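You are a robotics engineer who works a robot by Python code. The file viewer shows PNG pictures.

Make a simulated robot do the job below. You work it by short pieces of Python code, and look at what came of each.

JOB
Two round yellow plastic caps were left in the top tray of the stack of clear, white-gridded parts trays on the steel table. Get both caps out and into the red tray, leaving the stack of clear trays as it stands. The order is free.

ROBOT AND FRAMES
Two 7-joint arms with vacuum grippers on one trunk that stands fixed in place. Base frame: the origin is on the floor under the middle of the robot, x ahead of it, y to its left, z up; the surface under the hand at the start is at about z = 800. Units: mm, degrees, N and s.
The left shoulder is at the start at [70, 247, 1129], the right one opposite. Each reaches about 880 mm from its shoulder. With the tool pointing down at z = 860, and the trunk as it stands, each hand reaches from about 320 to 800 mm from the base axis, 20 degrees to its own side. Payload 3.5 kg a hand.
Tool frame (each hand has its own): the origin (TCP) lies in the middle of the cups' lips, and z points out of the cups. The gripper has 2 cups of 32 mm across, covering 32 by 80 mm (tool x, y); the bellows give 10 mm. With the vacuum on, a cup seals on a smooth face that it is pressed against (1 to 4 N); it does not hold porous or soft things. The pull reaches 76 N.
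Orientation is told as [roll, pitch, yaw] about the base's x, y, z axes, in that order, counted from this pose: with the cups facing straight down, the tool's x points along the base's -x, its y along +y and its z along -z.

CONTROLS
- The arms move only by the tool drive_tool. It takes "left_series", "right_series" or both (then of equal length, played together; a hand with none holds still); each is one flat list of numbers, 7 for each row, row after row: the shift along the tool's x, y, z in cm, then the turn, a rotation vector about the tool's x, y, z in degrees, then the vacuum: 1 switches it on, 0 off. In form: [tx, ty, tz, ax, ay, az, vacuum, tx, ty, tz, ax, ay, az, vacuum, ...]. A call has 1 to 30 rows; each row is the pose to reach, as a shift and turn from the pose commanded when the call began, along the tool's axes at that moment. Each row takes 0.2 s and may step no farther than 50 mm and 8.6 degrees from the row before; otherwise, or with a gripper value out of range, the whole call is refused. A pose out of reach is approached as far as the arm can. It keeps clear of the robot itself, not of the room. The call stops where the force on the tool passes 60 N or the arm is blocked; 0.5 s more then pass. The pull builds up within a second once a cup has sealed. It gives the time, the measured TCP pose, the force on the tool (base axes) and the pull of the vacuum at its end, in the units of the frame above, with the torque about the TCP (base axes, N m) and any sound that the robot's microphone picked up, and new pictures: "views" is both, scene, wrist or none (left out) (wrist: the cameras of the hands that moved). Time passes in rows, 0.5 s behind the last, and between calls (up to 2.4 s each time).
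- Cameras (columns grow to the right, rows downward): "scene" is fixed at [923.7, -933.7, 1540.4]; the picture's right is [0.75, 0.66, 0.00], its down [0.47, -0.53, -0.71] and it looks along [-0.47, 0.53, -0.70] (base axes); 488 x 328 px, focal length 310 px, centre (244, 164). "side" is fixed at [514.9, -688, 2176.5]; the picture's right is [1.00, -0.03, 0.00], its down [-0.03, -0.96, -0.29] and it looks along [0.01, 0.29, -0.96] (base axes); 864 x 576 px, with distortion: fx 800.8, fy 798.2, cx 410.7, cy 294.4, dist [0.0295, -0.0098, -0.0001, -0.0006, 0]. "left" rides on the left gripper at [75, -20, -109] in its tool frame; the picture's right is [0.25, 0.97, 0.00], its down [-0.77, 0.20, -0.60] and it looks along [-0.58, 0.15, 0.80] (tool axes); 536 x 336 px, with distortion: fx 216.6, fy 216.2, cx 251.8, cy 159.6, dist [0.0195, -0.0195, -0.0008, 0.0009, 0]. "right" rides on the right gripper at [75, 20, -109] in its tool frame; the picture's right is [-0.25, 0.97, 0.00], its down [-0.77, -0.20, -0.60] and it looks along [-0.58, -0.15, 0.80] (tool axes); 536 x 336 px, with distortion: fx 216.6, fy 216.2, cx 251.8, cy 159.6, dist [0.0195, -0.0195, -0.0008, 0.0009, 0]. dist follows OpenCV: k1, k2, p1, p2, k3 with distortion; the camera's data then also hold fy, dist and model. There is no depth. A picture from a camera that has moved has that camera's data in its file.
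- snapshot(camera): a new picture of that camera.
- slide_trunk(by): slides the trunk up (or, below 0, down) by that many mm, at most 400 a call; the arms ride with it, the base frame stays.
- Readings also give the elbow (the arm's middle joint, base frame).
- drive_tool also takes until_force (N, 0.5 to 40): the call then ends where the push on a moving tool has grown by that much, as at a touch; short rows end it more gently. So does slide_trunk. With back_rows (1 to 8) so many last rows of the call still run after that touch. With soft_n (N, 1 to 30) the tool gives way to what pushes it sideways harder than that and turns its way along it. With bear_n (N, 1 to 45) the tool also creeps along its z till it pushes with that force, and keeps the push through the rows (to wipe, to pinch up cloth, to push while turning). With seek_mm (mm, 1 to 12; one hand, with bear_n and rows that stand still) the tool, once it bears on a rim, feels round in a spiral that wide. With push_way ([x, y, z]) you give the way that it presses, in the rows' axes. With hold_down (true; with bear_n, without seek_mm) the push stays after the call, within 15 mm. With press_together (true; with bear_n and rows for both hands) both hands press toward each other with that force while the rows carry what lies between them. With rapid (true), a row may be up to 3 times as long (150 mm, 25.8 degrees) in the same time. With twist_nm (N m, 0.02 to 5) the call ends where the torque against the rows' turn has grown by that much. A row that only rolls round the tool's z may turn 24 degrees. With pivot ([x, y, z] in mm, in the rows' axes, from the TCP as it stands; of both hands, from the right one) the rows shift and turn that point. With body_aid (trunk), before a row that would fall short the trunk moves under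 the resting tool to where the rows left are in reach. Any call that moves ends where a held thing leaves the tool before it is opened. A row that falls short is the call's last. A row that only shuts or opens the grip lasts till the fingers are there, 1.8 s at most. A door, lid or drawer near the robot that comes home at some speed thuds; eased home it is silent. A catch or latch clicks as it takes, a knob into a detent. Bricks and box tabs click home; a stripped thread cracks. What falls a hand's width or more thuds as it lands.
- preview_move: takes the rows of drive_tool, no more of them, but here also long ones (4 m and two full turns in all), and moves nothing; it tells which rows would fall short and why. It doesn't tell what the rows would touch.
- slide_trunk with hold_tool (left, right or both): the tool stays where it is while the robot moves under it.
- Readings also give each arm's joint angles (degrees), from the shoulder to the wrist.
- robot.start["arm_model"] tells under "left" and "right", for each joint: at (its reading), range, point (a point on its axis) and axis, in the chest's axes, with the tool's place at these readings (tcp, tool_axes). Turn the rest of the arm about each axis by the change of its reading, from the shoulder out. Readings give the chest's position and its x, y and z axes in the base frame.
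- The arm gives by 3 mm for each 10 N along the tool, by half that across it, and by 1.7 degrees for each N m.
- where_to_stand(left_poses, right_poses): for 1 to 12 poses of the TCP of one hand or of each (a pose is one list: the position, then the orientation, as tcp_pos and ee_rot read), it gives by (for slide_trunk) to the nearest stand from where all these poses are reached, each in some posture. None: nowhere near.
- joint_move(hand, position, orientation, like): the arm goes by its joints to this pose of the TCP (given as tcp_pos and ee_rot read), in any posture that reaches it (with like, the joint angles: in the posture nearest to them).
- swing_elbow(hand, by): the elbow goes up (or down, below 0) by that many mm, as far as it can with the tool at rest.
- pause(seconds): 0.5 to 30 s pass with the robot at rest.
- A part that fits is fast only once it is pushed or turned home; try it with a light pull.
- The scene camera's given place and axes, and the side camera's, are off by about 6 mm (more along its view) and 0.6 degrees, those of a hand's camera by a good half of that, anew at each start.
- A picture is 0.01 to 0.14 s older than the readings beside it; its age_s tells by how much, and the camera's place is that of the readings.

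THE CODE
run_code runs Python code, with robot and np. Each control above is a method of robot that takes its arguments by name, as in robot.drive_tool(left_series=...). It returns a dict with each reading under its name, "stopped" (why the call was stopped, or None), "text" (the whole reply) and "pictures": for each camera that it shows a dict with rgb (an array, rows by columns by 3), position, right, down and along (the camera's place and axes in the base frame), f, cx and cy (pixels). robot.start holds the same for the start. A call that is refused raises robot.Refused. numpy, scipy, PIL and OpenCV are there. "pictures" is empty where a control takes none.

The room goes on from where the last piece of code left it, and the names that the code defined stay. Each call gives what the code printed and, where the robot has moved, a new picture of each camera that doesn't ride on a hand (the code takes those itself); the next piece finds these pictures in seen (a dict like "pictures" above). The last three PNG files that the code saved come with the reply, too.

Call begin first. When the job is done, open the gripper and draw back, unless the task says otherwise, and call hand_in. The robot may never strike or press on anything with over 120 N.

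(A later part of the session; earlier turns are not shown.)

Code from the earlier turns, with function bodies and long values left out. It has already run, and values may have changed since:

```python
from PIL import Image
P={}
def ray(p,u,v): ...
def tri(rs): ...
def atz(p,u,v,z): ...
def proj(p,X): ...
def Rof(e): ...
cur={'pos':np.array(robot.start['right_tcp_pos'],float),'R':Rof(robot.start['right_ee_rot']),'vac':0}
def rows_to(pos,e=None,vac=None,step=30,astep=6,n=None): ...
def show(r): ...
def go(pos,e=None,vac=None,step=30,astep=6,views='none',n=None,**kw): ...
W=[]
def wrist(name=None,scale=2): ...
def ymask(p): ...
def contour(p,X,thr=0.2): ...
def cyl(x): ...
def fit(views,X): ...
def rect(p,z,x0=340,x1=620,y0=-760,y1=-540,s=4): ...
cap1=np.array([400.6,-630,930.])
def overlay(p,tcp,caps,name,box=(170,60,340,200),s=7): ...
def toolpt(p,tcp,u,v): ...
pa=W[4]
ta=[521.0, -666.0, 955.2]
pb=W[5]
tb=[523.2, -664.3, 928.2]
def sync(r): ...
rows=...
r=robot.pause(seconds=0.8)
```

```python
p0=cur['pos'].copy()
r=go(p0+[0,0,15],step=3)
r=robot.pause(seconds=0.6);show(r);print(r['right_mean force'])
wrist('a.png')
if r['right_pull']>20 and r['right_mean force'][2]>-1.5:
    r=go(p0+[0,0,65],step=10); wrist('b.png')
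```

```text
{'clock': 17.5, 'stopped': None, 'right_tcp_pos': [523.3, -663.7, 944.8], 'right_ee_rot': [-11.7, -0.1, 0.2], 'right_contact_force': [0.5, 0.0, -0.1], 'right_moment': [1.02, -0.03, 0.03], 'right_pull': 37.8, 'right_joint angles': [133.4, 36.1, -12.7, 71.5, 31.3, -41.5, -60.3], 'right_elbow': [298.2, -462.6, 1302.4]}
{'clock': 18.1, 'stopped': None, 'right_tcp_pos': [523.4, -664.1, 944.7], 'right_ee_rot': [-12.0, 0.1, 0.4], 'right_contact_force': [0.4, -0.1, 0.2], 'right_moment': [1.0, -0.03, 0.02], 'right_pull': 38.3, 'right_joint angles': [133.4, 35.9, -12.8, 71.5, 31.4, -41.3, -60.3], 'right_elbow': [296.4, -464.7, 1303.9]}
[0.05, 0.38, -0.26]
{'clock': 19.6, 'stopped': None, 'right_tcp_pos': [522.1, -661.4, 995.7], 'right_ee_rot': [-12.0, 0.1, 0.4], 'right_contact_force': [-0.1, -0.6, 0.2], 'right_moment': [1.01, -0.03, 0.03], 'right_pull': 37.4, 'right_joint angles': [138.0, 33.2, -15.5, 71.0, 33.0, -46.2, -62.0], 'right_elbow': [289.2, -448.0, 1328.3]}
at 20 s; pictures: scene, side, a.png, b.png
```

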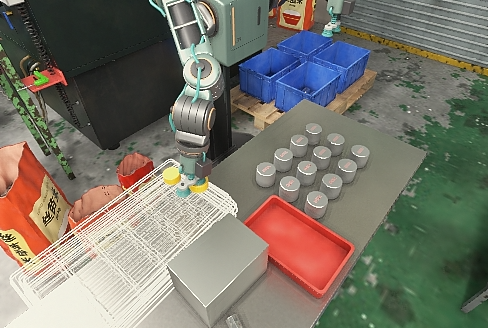

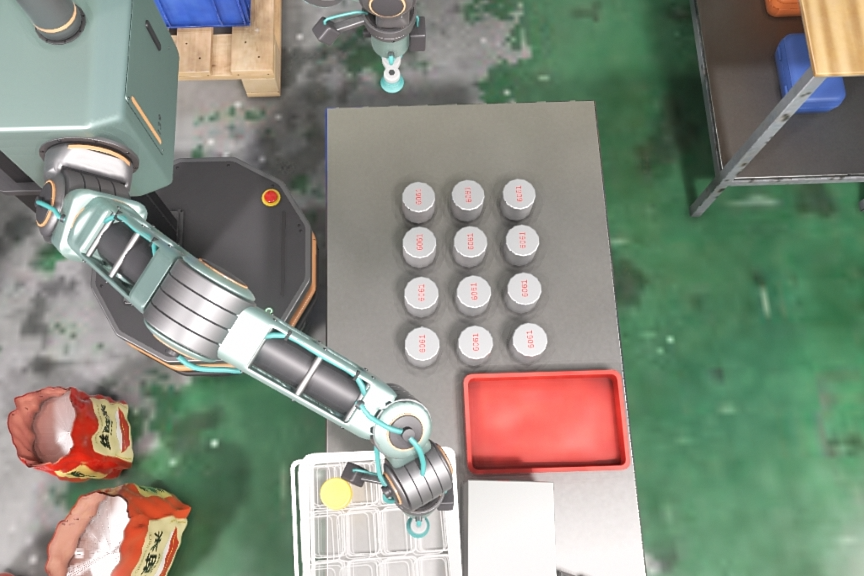

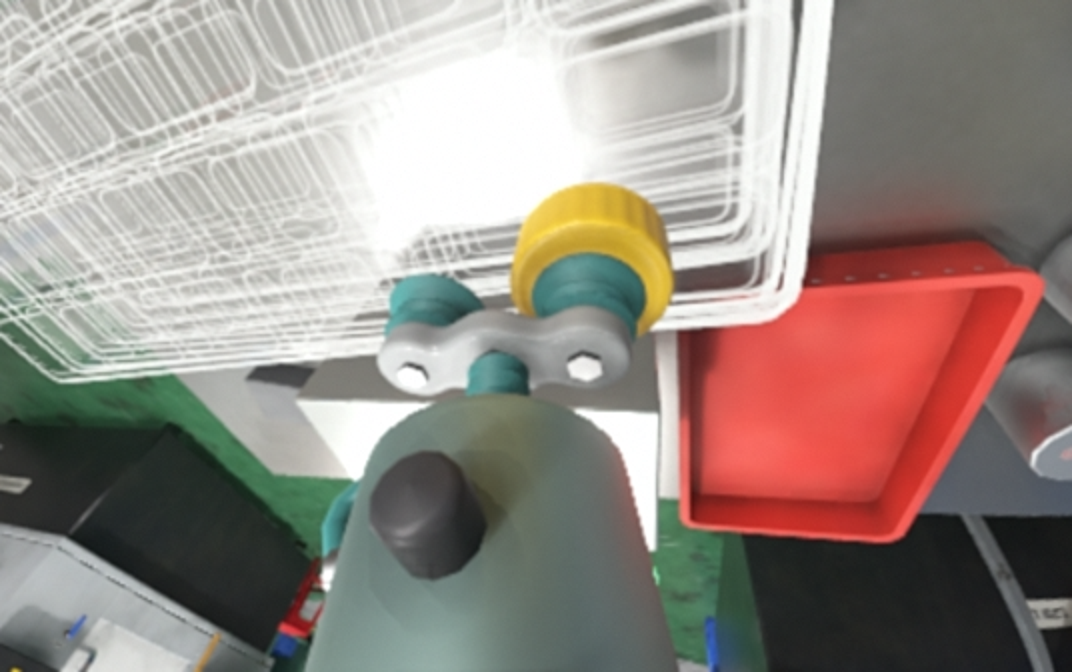

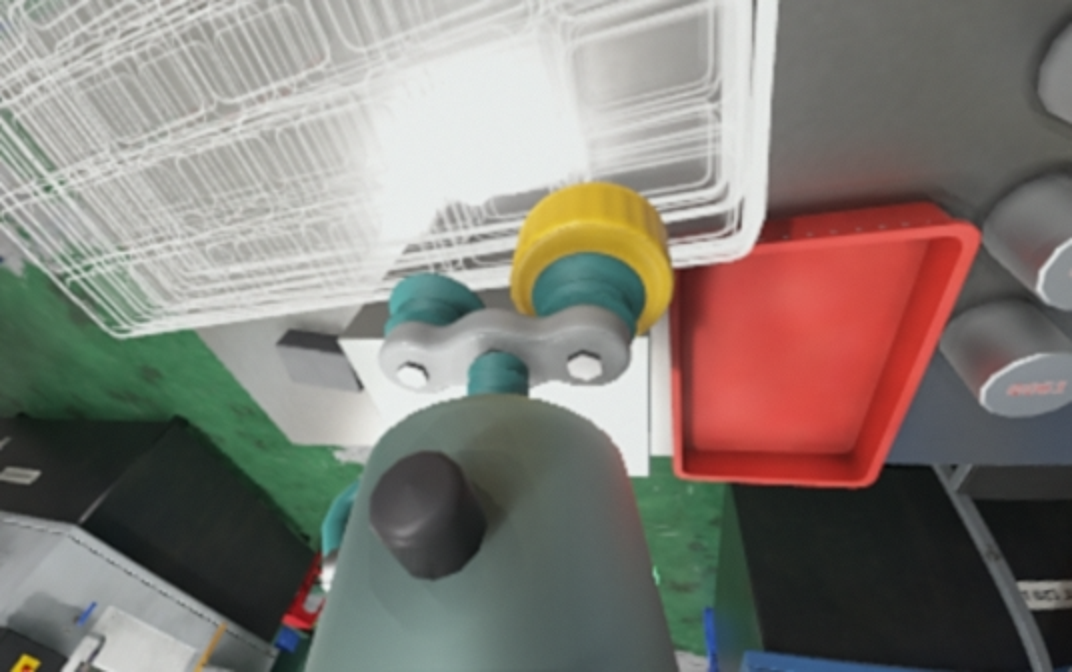

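```python
sync(r)
for a,b in [((828,180),(808,277)),((785,422),(776,464)),((622,441),(632,483))]:
    print(tri([ray(W[2],a[0]/2,a[1]/2),ray(W[1],b[0]/2,b[1]/2)]))
for pos in [[735,-530,825],[720,-530,825],[735,-530,990]]:
    rows,_,_=rows_to(pos,[-12,0,0]); print(pos,robot.preview_move(right_series=rows)['text'])
r=go([600,-540,995],[-12,0,0],step=20)
r=go([715,-525,975],[-12,0,0],step=20)
wrist('a.png');
```

```text
(array([ 614. , -441.1,  833.6]), [np.float64(0.1276039382135657), np.float64(0.1276039382132672)])
(array([ 904.1, -425.9,  815.6]), [np.float64(0.312707546443605), np.float64(0.3127075464434986)])
(array([ 847.1, -603.5,  848.1]), [np.float64(2.589933763416644), np.float64(2.589933763416415)])
[735, -530, 825] right hand would fall short: row 10, 11 (row 10: the arm is stretched; short by 18.0 mm and 0.0 degrees; no clear posture reaches the last pose from here; it does with the tool turned by [0.0, -29.0, 6.0] degrees about the base axes; with body_aid the robot looks for a place from which the rows are in reach)
[720, -530, 825] right hand would fall short: row 10 (row 10: the arm is stretched; short by 21.0 mm and 0.0 degrees; no clear posture reaches the last pose from here; it does with the tool turned by [0.0, -29.0, 6.0] degrees about the base axes; with body_aid the robot looks for a place from which the rows are in reach)
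[735, -530, 990] right hand would fall short: row 9 (row 9: the arm is stretched; short by 30.0 mm and 0.0 degrees; no clear posture reaches the last pose from here; it does with the tool turned by [0.0, -29.0, 6.0] degrees about the base axes; with body_aid the robot looks for a place from which the rows are in reach)
{'clock': 21.7, 'stopped': None, 'right_tcp_pos': [601.8, -541.6, 995.9], 'right_ee_rot': [-11.9, -0.2, -0.1], 'right_contact_force': [-1.0, 0.3, -0.2], 'right_moment': [1.01, -0.02, 0.08], 'right_pull': 37.9, 'right_joint angles': [132.0, 22.6, -4.5, 70.3, 35.5, -48.6, -49.4], 'right_elbow': [332.8, -384.8, 1326.0]}
{'clock': 23.4, 'stopped': None, 'right_tcp_pos': [714.9, -525.6, 974.9], 'right_ee_rot': [-11.9, -0.2, -0.2], 'right_contact_force': [0.3, -1.4, -0.2], 'right_moment': [1.11, 0.05, -0.08], 'right_pull': 38.2, 'right_joint angles': [100.7, 17.0, -11.0, 16.5, 19.5, -79.4, -37.5], 'right_elbow': [410.4, -355.5, 1161.8]}
at 23 s; pictures: scene, side, a.png
```

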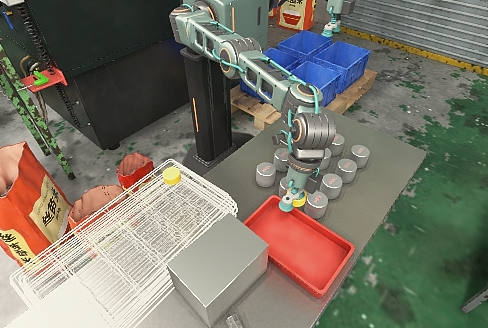

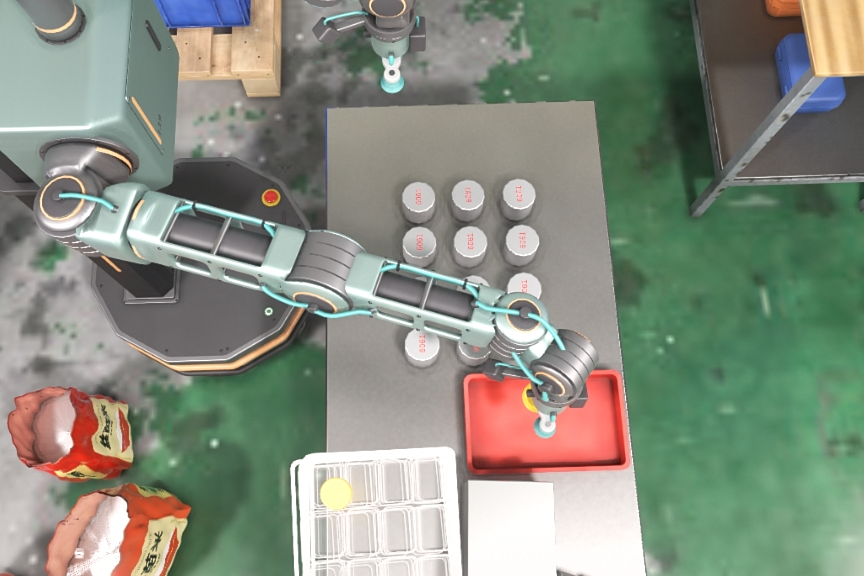

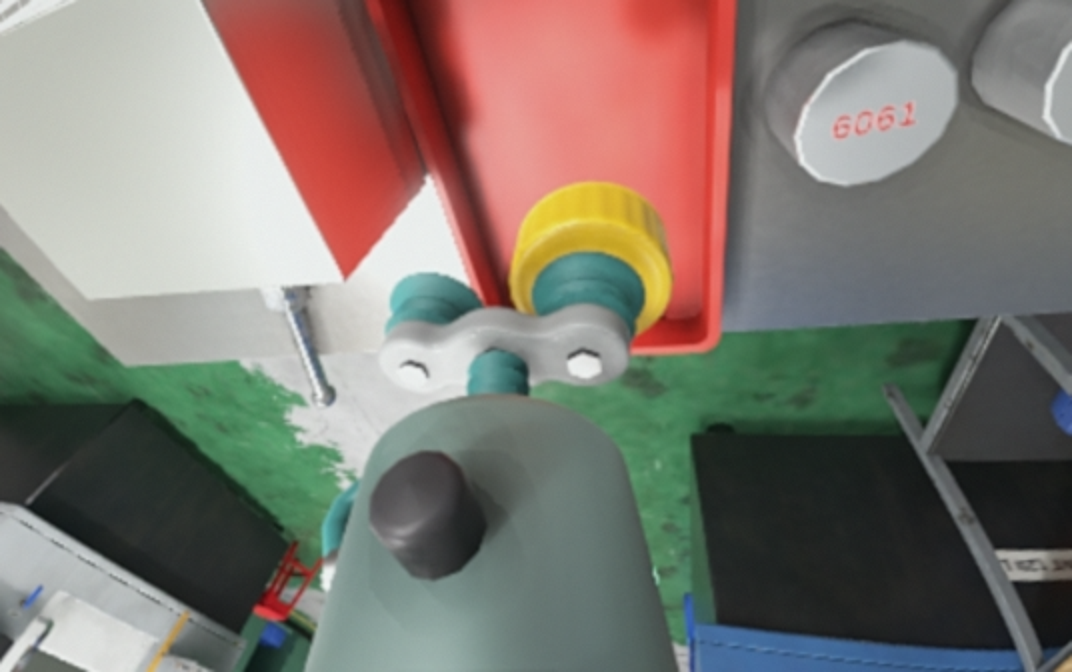

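```python
pw=W[-1]
Image.fromarray(rect(pw,835,580,900,-640,-380,3)).save('a.png')
Image.fromarray(rect(W[2],835,580,900,-640,-380,3)).save('b.png')
Image.fromarray(rect(P['side'],835,580,900,-640,-380,3)).save('c.png')
for pos,e in [([715,-525,822],[-12,0,0]),([725,-525,822],[-12,-5,0]),([730,-525,822],[-12,-6,0])]:
    rows,_,_=rows_to(pos,e); print(pos,robot.preview_move(right_series=rows)['text'])
```

```text
[715, -525, 822] right hand would fall short: row 5, 6 (row 5: the arm is stretched; short by 18.0 mm and 0.0 degrees; the last pose is in reach with the trunk moved by -50.0 mm; with body_aid the robot looks for a place from which the rows are in reach)
[725, -525, 822] right hand would fall short: row 6 (row 6: the arm is stretched; short by 8.0 mm and 0.0 degrees; another posture of the arm reaches the last pose; with body_aid the robot looks for a place from which the rows are in reach)
[730, -525, 822] right hand would fall short: row 6 (row 6: the arm is stretched; short by 18.0 mm and 1.0 degrees; the last pose is in reach with the trunk moved by -50.0 mm; with body_aid the robot looks for a place from which the rows are in reach)
at 23 s; pictures: scene, side, a.png, b.png, c.png
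```

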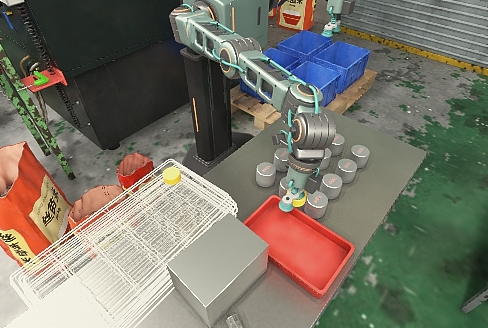

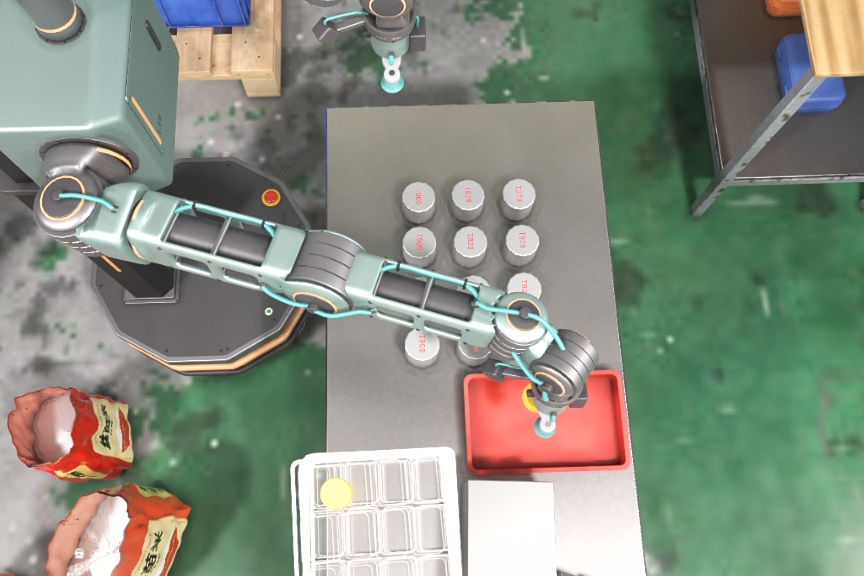

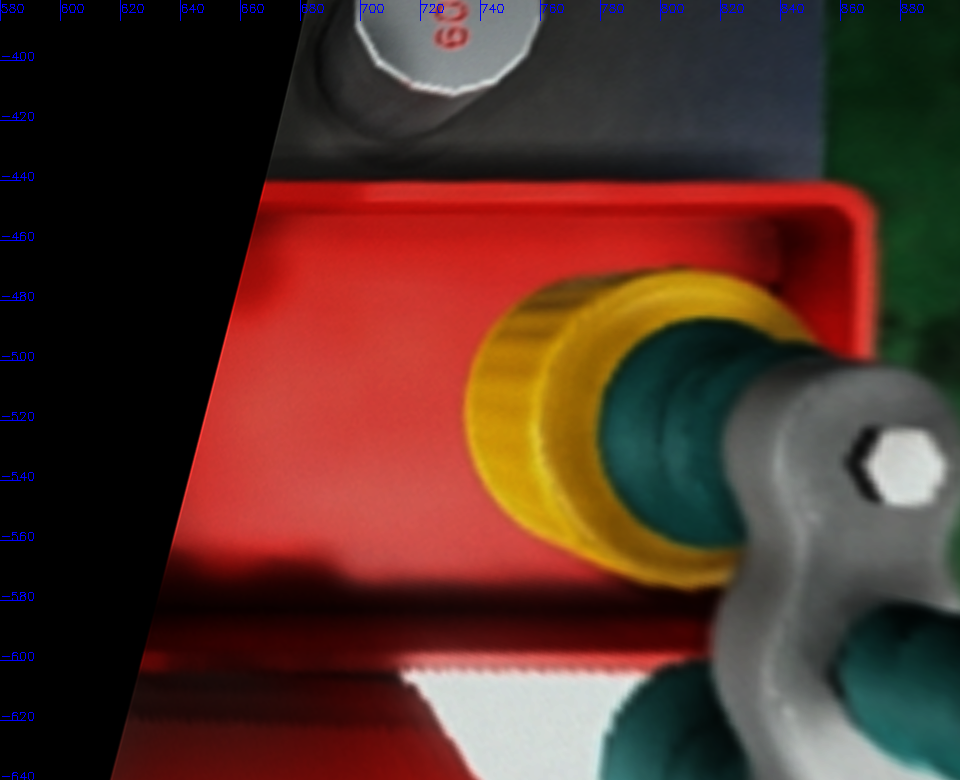

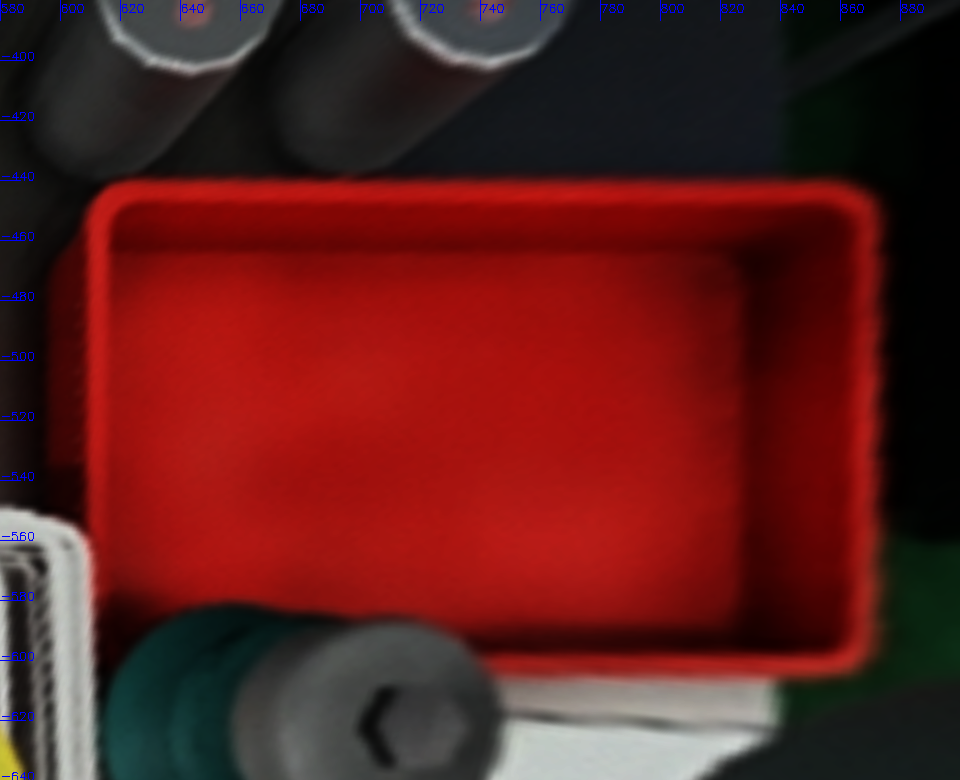

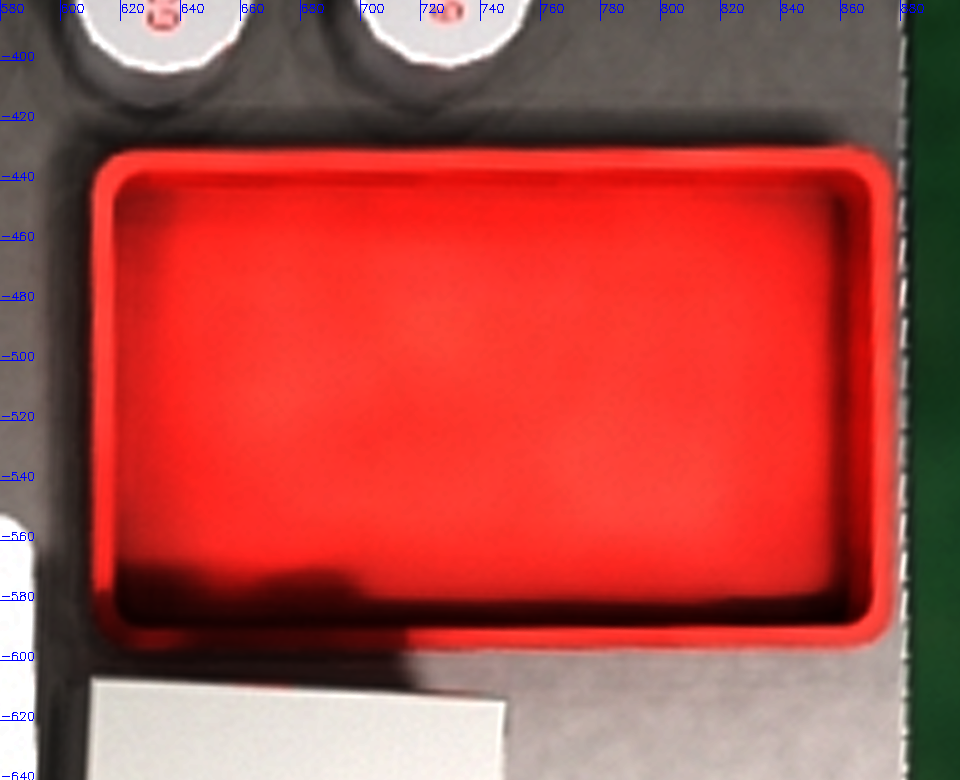

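```python
r=go([720,-520,975],[-12,-3,0],step=10)
r=robot.slide_trunk(by=-90);print(r['text']);sync(r)
rows,_,_=rows_to([720,-520,815],[-12,-3,0]);print(robot.preview_move(right_series=rows)['text'])
r=go([720,-520,848],[-12,-3,0],step=8,until_force=5)
wrist('a.png');
```

```text
{'clock': 24.2, 'stopped': None, 'right_tcp_pos': [720.8, -521.7, 974.9], 'right_ee_rot': [-12.0, -3.2, -0.3], 'right_contact_force': [1.2, 0.3, -0.3], 'right_moment': [1.08, -0.01, 0.02], 'right_pull': 37.6, 'right_joint angles': [103.6, 16.3, -7.2, 22.1, 25.8, -72.8, -42.0], 'right_elbow': [411.3, -352.4, 1179.5]}
clock: 25.8
left_tcp_pos: [503.5, -49.8, 1075.5]
left_ee_rot: [0.0, 0.0, 0.0]
left_contact_force: [-0.2, 0.6, -1.0]
left_moment: [0.01, -0.01, 0.0]
left_pull: 0.1
left_joint angles: [149.1, -12.5, 48.0, 74.3, 47.3, -69.5, 2.1]
left_elbow: [264.0, 146.8, 1325.3]
right_tcp_pos: [719.8, -521.6, 886.0]
right_ee_rot: [-12.0, -3.2, -0.2]
right_contact_force: [-0.5, -0.8, -0.2]
right_moment: [1.06, 0.01, 0.04]
right_pull: 37.7
right_joint angles: [104.0, 16.3, -7.4, 22.8, 25.1, -72.6, -41.3]
right_elbow: [407.9, -349.2, 1092.9]
trunk travel left (down, up): [-535.0, 305.0]
chest position: [0.2, 0.4, 1039.4]
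chest axes: [[1.0, 0.0, 0.0005], [0.0, 1.0, -0.0002], [-0.0005, 0.0002, 1.0]]
every row is in reach
{'clock': 28.1, 'stopped': None, 'right_tcp_pos': [721.3, -520.2, 846.4], 'right_ee_rot': [-12.0, -3.2, -0.3], 'right_contact_force': [-0.4, -0.1, 0.1], 'right_moment': [1.01, 0.01, 0.03], 'right_pull': 38.0, 'right_joint angles': [100.8, 16.6, -5.4, 23.0, 24.2, -69.2, -39.9], 'right_elbow': [411.3, -350.0, 1071.1]}
at 28 s; pictures: scene, side, a.png
```

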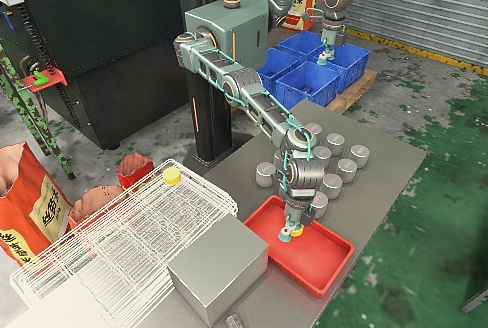

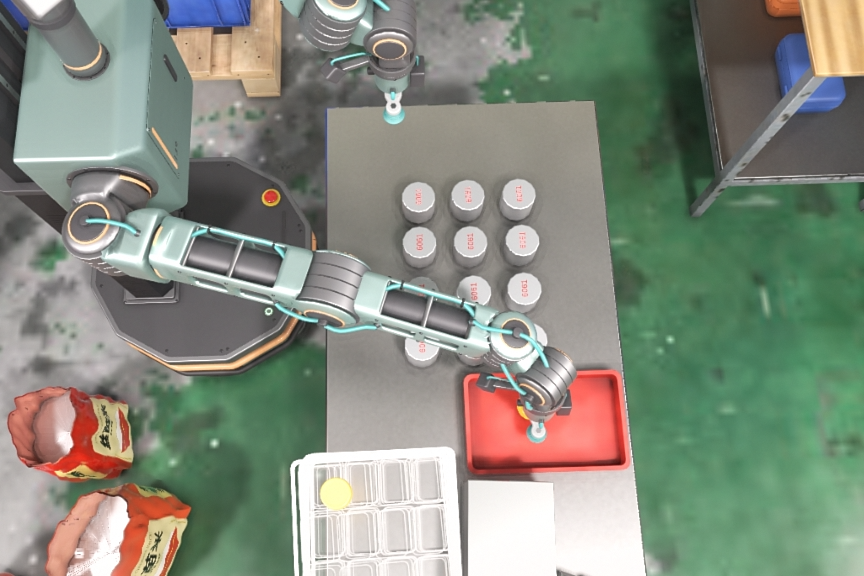

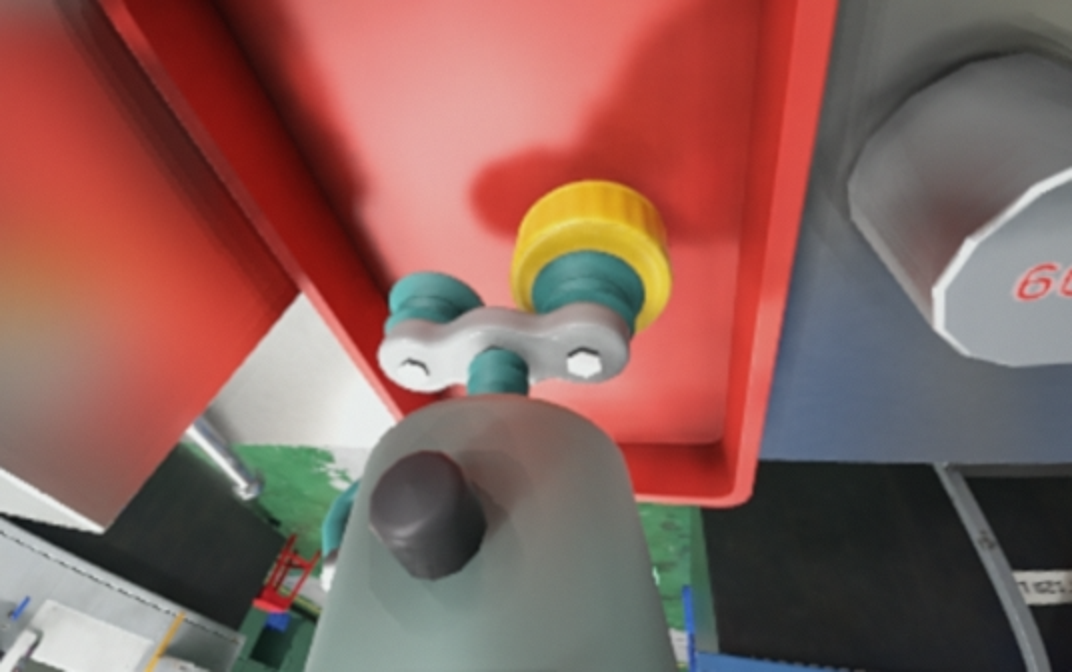

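```python
r=go([720,-520,815],[-12,-3,0],step=1.5,until_force=2.5)
r=robot.pause(seconds=0.6);show(r);print(r['right_mean force'])
wrist('a.png');
```

```text
clock: 31.8
left_tcp_pos: [503.9, -49.6, 1073.3]
left_ee_rot: [0.0, 0.0, 0.0]
left_contact_force: [0.1, -0.2, -0.2]
left_moment: [0.02, -0.02, -0.01]
left_pull: 0.2
left_joint angles: [149.0, -12.5, 48.1, 74.4, 47.3, -69.4, 2.1]
left_elbow: [261.8, 149.2, 1321.7]
right_tcp_pos: [720.8, -519.4, 826.3]
right_ee_rot: [-12.0, -3.2, -0.3]
right_contact_force: [0.2, -0.4, -1.1]
right_moment: [1.09, 0.04, -0.01]
right_pull: 37.7
right_joint angles: [99.6, 16.8, -4.1, 24.1, 24.2, -66.8, -39.6]
right_elbow: [413.7, -353.1, 1063.4]
right joints allow a turn about the tool's z of: [210.0, -180.0]
trunk travel left (down, up): [-535.0, 305.0]
chest position: [0.6, 0.2, 1039.4]
chest axes: [[1.0, 0.0, 0.0], [0.0, 1.0, -0.0001], [0.0, 0.0001, 1.0]]
stopped in row 16 (right hand): the force on the tool changed by as much as was asked; the commanded pose now lies on the row's line, as far along as the tool got
{'clock': 32.4, 'stopped': None, 'right_tcp_pos': [721.5, -519.0, 826.3], 'right_ee_rot': [-12.0, -3.2, -0.2], 'right_contact_force': [-0.7, 0.4, -0.3], 'right_moment': [1.01, 0.0, 0.02], 'right_pull': 37.8, 'right_joint angles': [99.0, 16.8, -4.5, 22.9, 23.5, -67.5, -39.1], 'right_elbow': [410.4, -351.1, 1064.5]}
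[0.01, -0.26, -0.21]
at 32 s; pictures: scene, side, a.png
```

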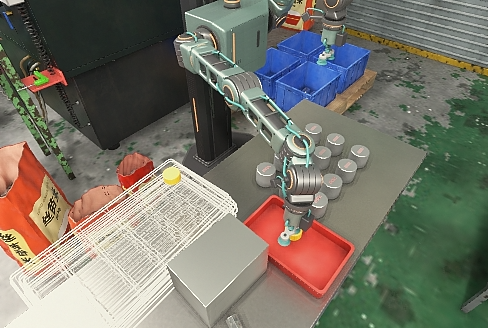

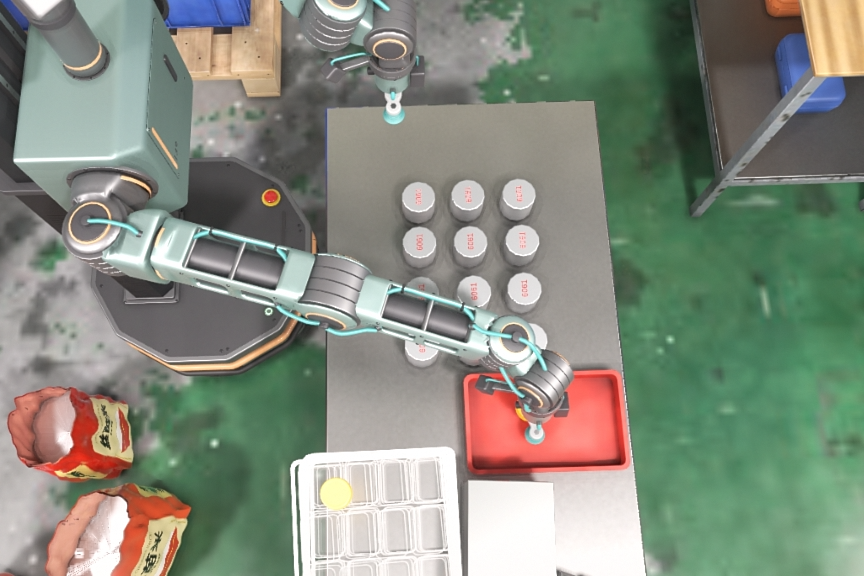

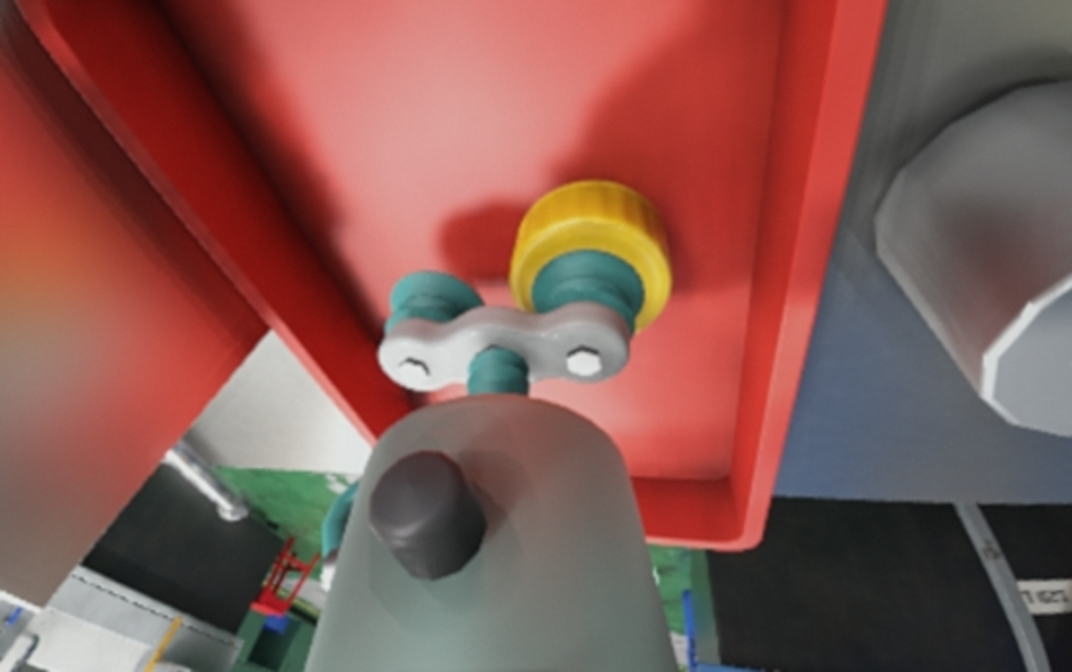

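```python
sync(r)
r=go(cur['pos']+[0,0,-6],step=1,until_force=4)
r=robot.pause(seconds=0.6);show(r);print(r['right_mean force'])
wrist('a.png');
```

```text
clock: 33.7
left_tcp_pos: [503.8, -49.6, 1073.4]
left_ee_rot: [0.0, 0.0, 0.1]
left_contact_force: [-0.2, 0.0, -0.3]
left_moment: [-0.01, 0.01, -0.01]
left_pull: 0.1
left_joint angles: [149.0, -12.5, 48.1, 74.4, 47.4, -69.4, 2.1]
left_elbow: [261.8, 149.2, 1321.7]
right_tcp_pos: [721.5, -519.6, 826.3]
right_ee_rot: [-12.0, -3.2, -0.3]
right_contact_force: [-0.4, -0.1, -0.2]
right_moment: [1.0, 0.04, 0.0]
right_pull: 37.6
right_joint angles: [99.2, 16.9, -4.3, 23.3, 23.7, -67.2, -39.2]
right_elbow: [412.3, -350.3, 1062.4]
right joints allow a turn about the tool's z of: [210.0, -180.0]
trunk travel left (down, up): [-535.0, 305.0]
chest position: [0.6, 0.2, 1039.3]
chest axes: [[1.0, 0.0, 0.0], [0.0, 1.0, 0.0], [0.0, 0.0, 1.0]]
stopped in row 4 (right hand): the force on the tool changed by as much as was asked; the commanded pose now lies on the row's line, as far along as the tool got
{'clock': 34.3, 'stopped': None, 'right_tcp_pos': [721.5, -519.5, 826.3], 'right_ee_rot': [-12.0, -3.2, -0.2], 'right_contact_force': [-0.3, -0.6, 1.8], 'right_moment': [1.04, 0.01, 0.03], 'right_pull': 37.6, 'right_joint angles': [99.2, 16.9, -4.3, 23.3, 23.7, -67.3, -39.2], 'right_elbow': [412.3, -350.3, 1062.4]}
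[0.13, -0.23, 0.7]
at 34 s; pictures: scene, side, a.png
```

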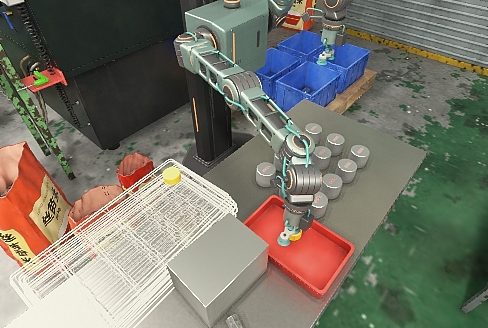

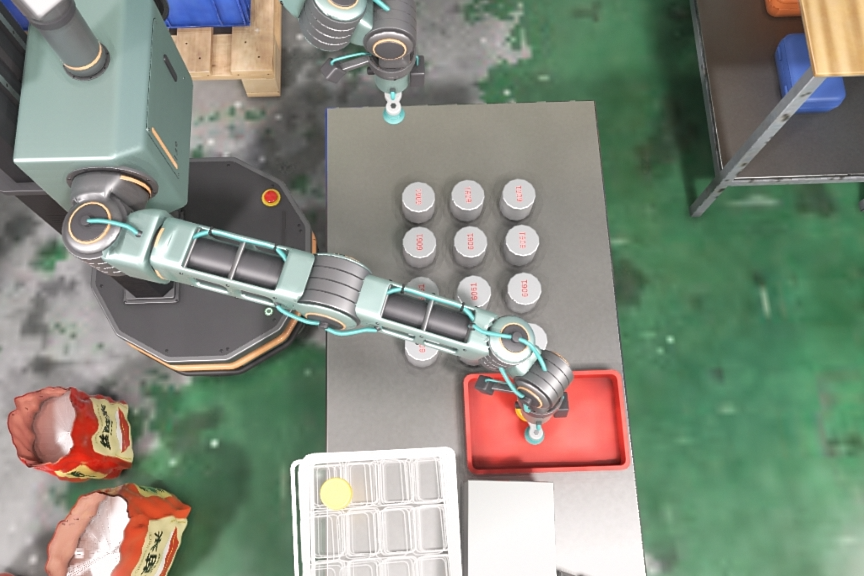

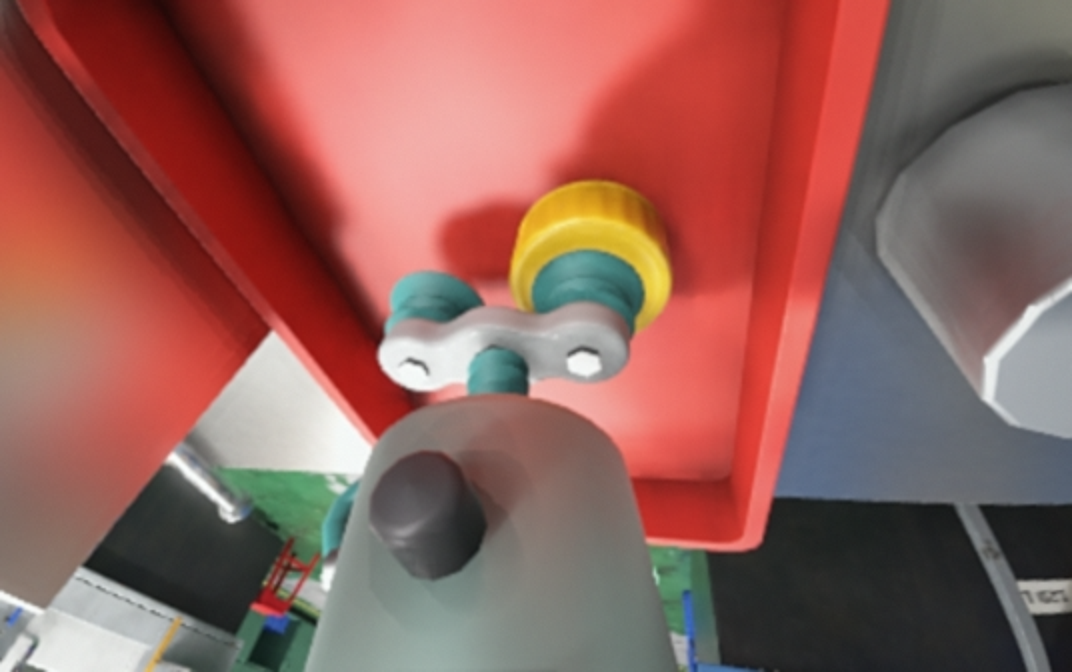

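```python
sync(r)
r=robot.drive_tool(right_series=[0,0,0,0,0,0,0]*5,views='none');cur['vac']=0;show(r)
r=go(cur['pos']+[0,0,15],step=3); wrist('a.png')
r=go([700,-520,900],[-12,-3,0],step=15); wrist('b.png')
```

```text
{'clock': 36.5, 'stopped': None, 'right_tcp_pos': [721.7, -519.4, 826.6], 'right_ee_rot': [-11.9, -3.2, -0.2], 'right_contact_force': [-0.4, 0.0, 1.5], 'right_moment': [0.03, -0.01, 0.01], 'right_pull': 0.2, 'right_joint angles': [99.2, 16.9, -4.3, 23.3, 23.6, -67.3, -39.1], 'right_elbow': [412.3, -350.3, 1062.4]}
{'clock': 37.7, 'stopped': None, 'right_tcp_pos': [721.0, -519.5, 841.1], 'right_ee_rot': [-12.0, -3.2, -0.2], 'right_contact_force': [-0.3, 0.4, 0.0], 'right_moment': [0.0, -0.01, 0.0], 'right_pull': 0.0, 'right_joint angles': [100.8, 16.7, -5.1, 23.9, 23.8, -68.3, -39.5], 'right_elbow': [411.1, -353.4, 1073.0]}
{'clock': 39.1, 'stopped': None, 'right_tcp_pos': [701.8, -521.5, 899.4], 'right_ee_rot': [-11.9, -2.4, 0.3], 'right_contact_force': [-0.3, -0.1, 0.4], 'right_moment': [-0.04, 0.01, 0.01], 'right_pull': 0.0, 'right_joint angles': [112.6, 16.4, -6.0, 37.0, 28.5, -65.9, -44.5], 'right_elbow': [397.1, -352.2, 1144.7]}
at 39 s; pictures: scene, side, a.png, b.png
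```

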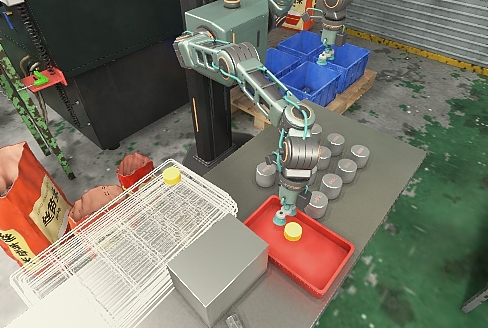

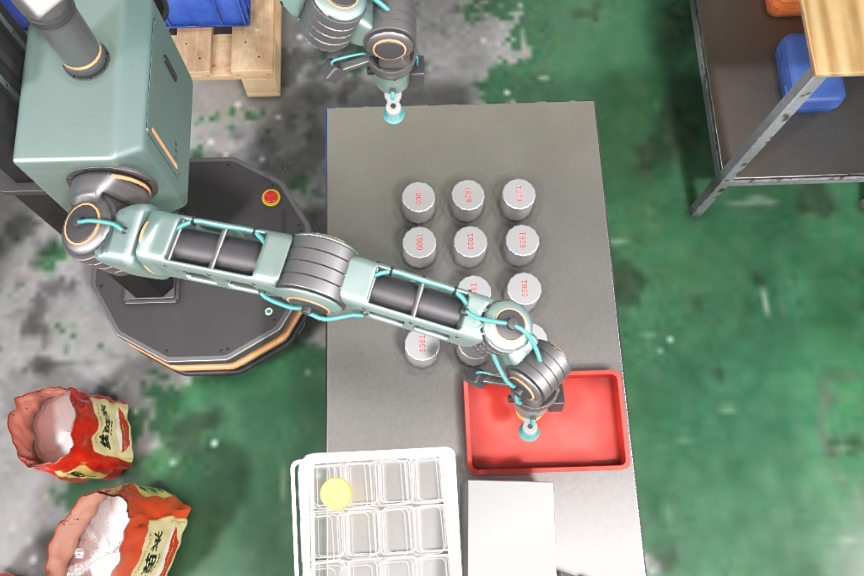

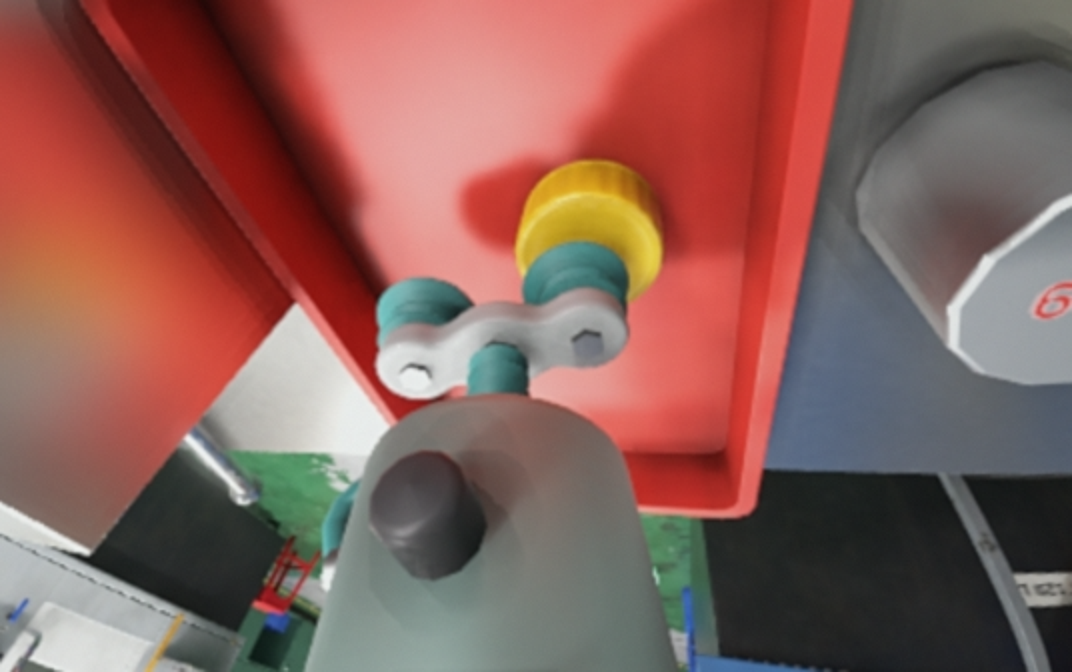

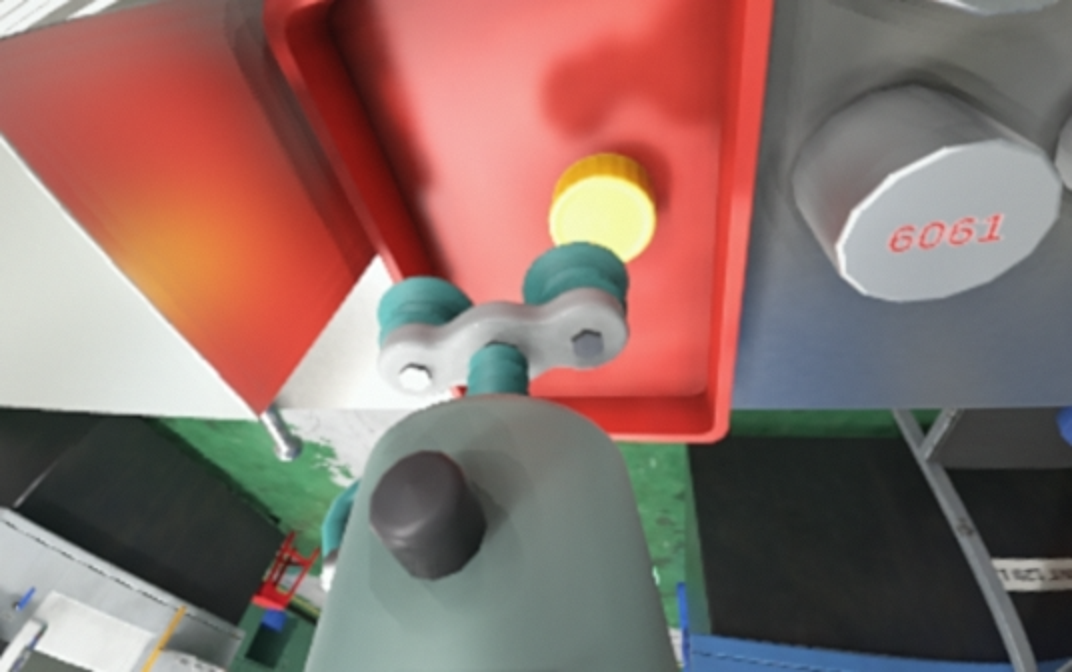

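```python
r=robot.slide_trunk(by=90);show(r);sync(r)
r=go([560,-560,1000],[0,0,0],step=25)
r=go([401,-653.5,990],[0,0,0],step=25); p=wrist(); overlay(p,r['right_tcp_pos'],[cap1],'b.png')
r=go([401.3,-653.5,955],[0,0,0],step=10)
r=robot.pause(seconds=0.6);show(r)
p=wrist(); overlay(p,r['right_tcp_pos'],[cap1],'a.png')
```

```text
{'clock': 40.8, 'stopped': None, 'right_tcp_pos': [699.9, -520.8, 988.3], 'right_ee_rot': [-11.9, -2.4, 0.2], 'right_contact_force': [0.2, 0.6, -0.5], 'right_moment': [-0.02, 0.01, -0.01], 'right_pull': 0.2, 'right_joint angles': [112.8, 16.4, -6.1, 37.3, 28.4, -65.9, -44.3], 'right_elbow': [398.1, -352.5, 1231.8]}
{'clock': 42.4, 'stopped': None, 'right_tcp_pos': [561.3, -560.9, 1001.9], 'right_ee_rot': [0.1, -0.2, 0.2], 'right_contact_force': [-0.3, 0.5, -0.6], 'right_moment': [0.02, -0.01, 0.0], 'right_pull': 0.0, 'right_joint angles': [137.8, 31.3, -5.4, 72.2, 33.6, -54.7, -54.7], 'right_elbow': [299.3, -437.2, 1332.0]}
{'clock': 45.1, 'stopped': None, 'right_tcp_pos': [402.7, -654.5, 990.2], 'right_ee_rot': [0.1, -0.1, 0.1], 'right_contact_force': [0.2, 0.8, 0.1], 'right_moment': [-0.03, 0.0, 0.0], 'right_pull': 0.1, 'right_joint angles': [159.9, 41.7, -26.6, 89.3, 34.8, -45.1, -69.4], 'right_elbow': [184.6, -493.6, 1360.8]}
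{'clock': 46.4, 'stopped': None, 'right_tcp_pos': [402.0, -652.7, 955.1], 'right_ee_rot': [0.1, -0.1, 0.1], 'right_contact_force': [0.0, -0.3, -0.7], 'right_moment': [-0.06, 0.0, 0.05], 'right_pull': 0.1, 'right_joint angles': [157.1, 44.3, -25.5, 90.2, 33.1, -41.0, -68.0], 'right_elbow': [193.2, -507.9, 1346.2]}
{'clock': 47.0, 'stopped': None, 'right_tcp_pos': [402.5, -652.7, 955.3], 'right_ee_rot': [0.1, -0.1, 0.1], 'right_contact_force': [-0.3, 0.5, 0.3], 'right_moment': [-0.05, 0.0, 0.03], 'right_pull': 0.0, 'right_joint angles': [157.3, 44.3, -25.5, 90.4, 33.2, -40.9, -68.0], 'right_elbow': [191.3, -505.9, 1347.6]}
at 47 s; pictures: scene, side, b.png, a.png
```

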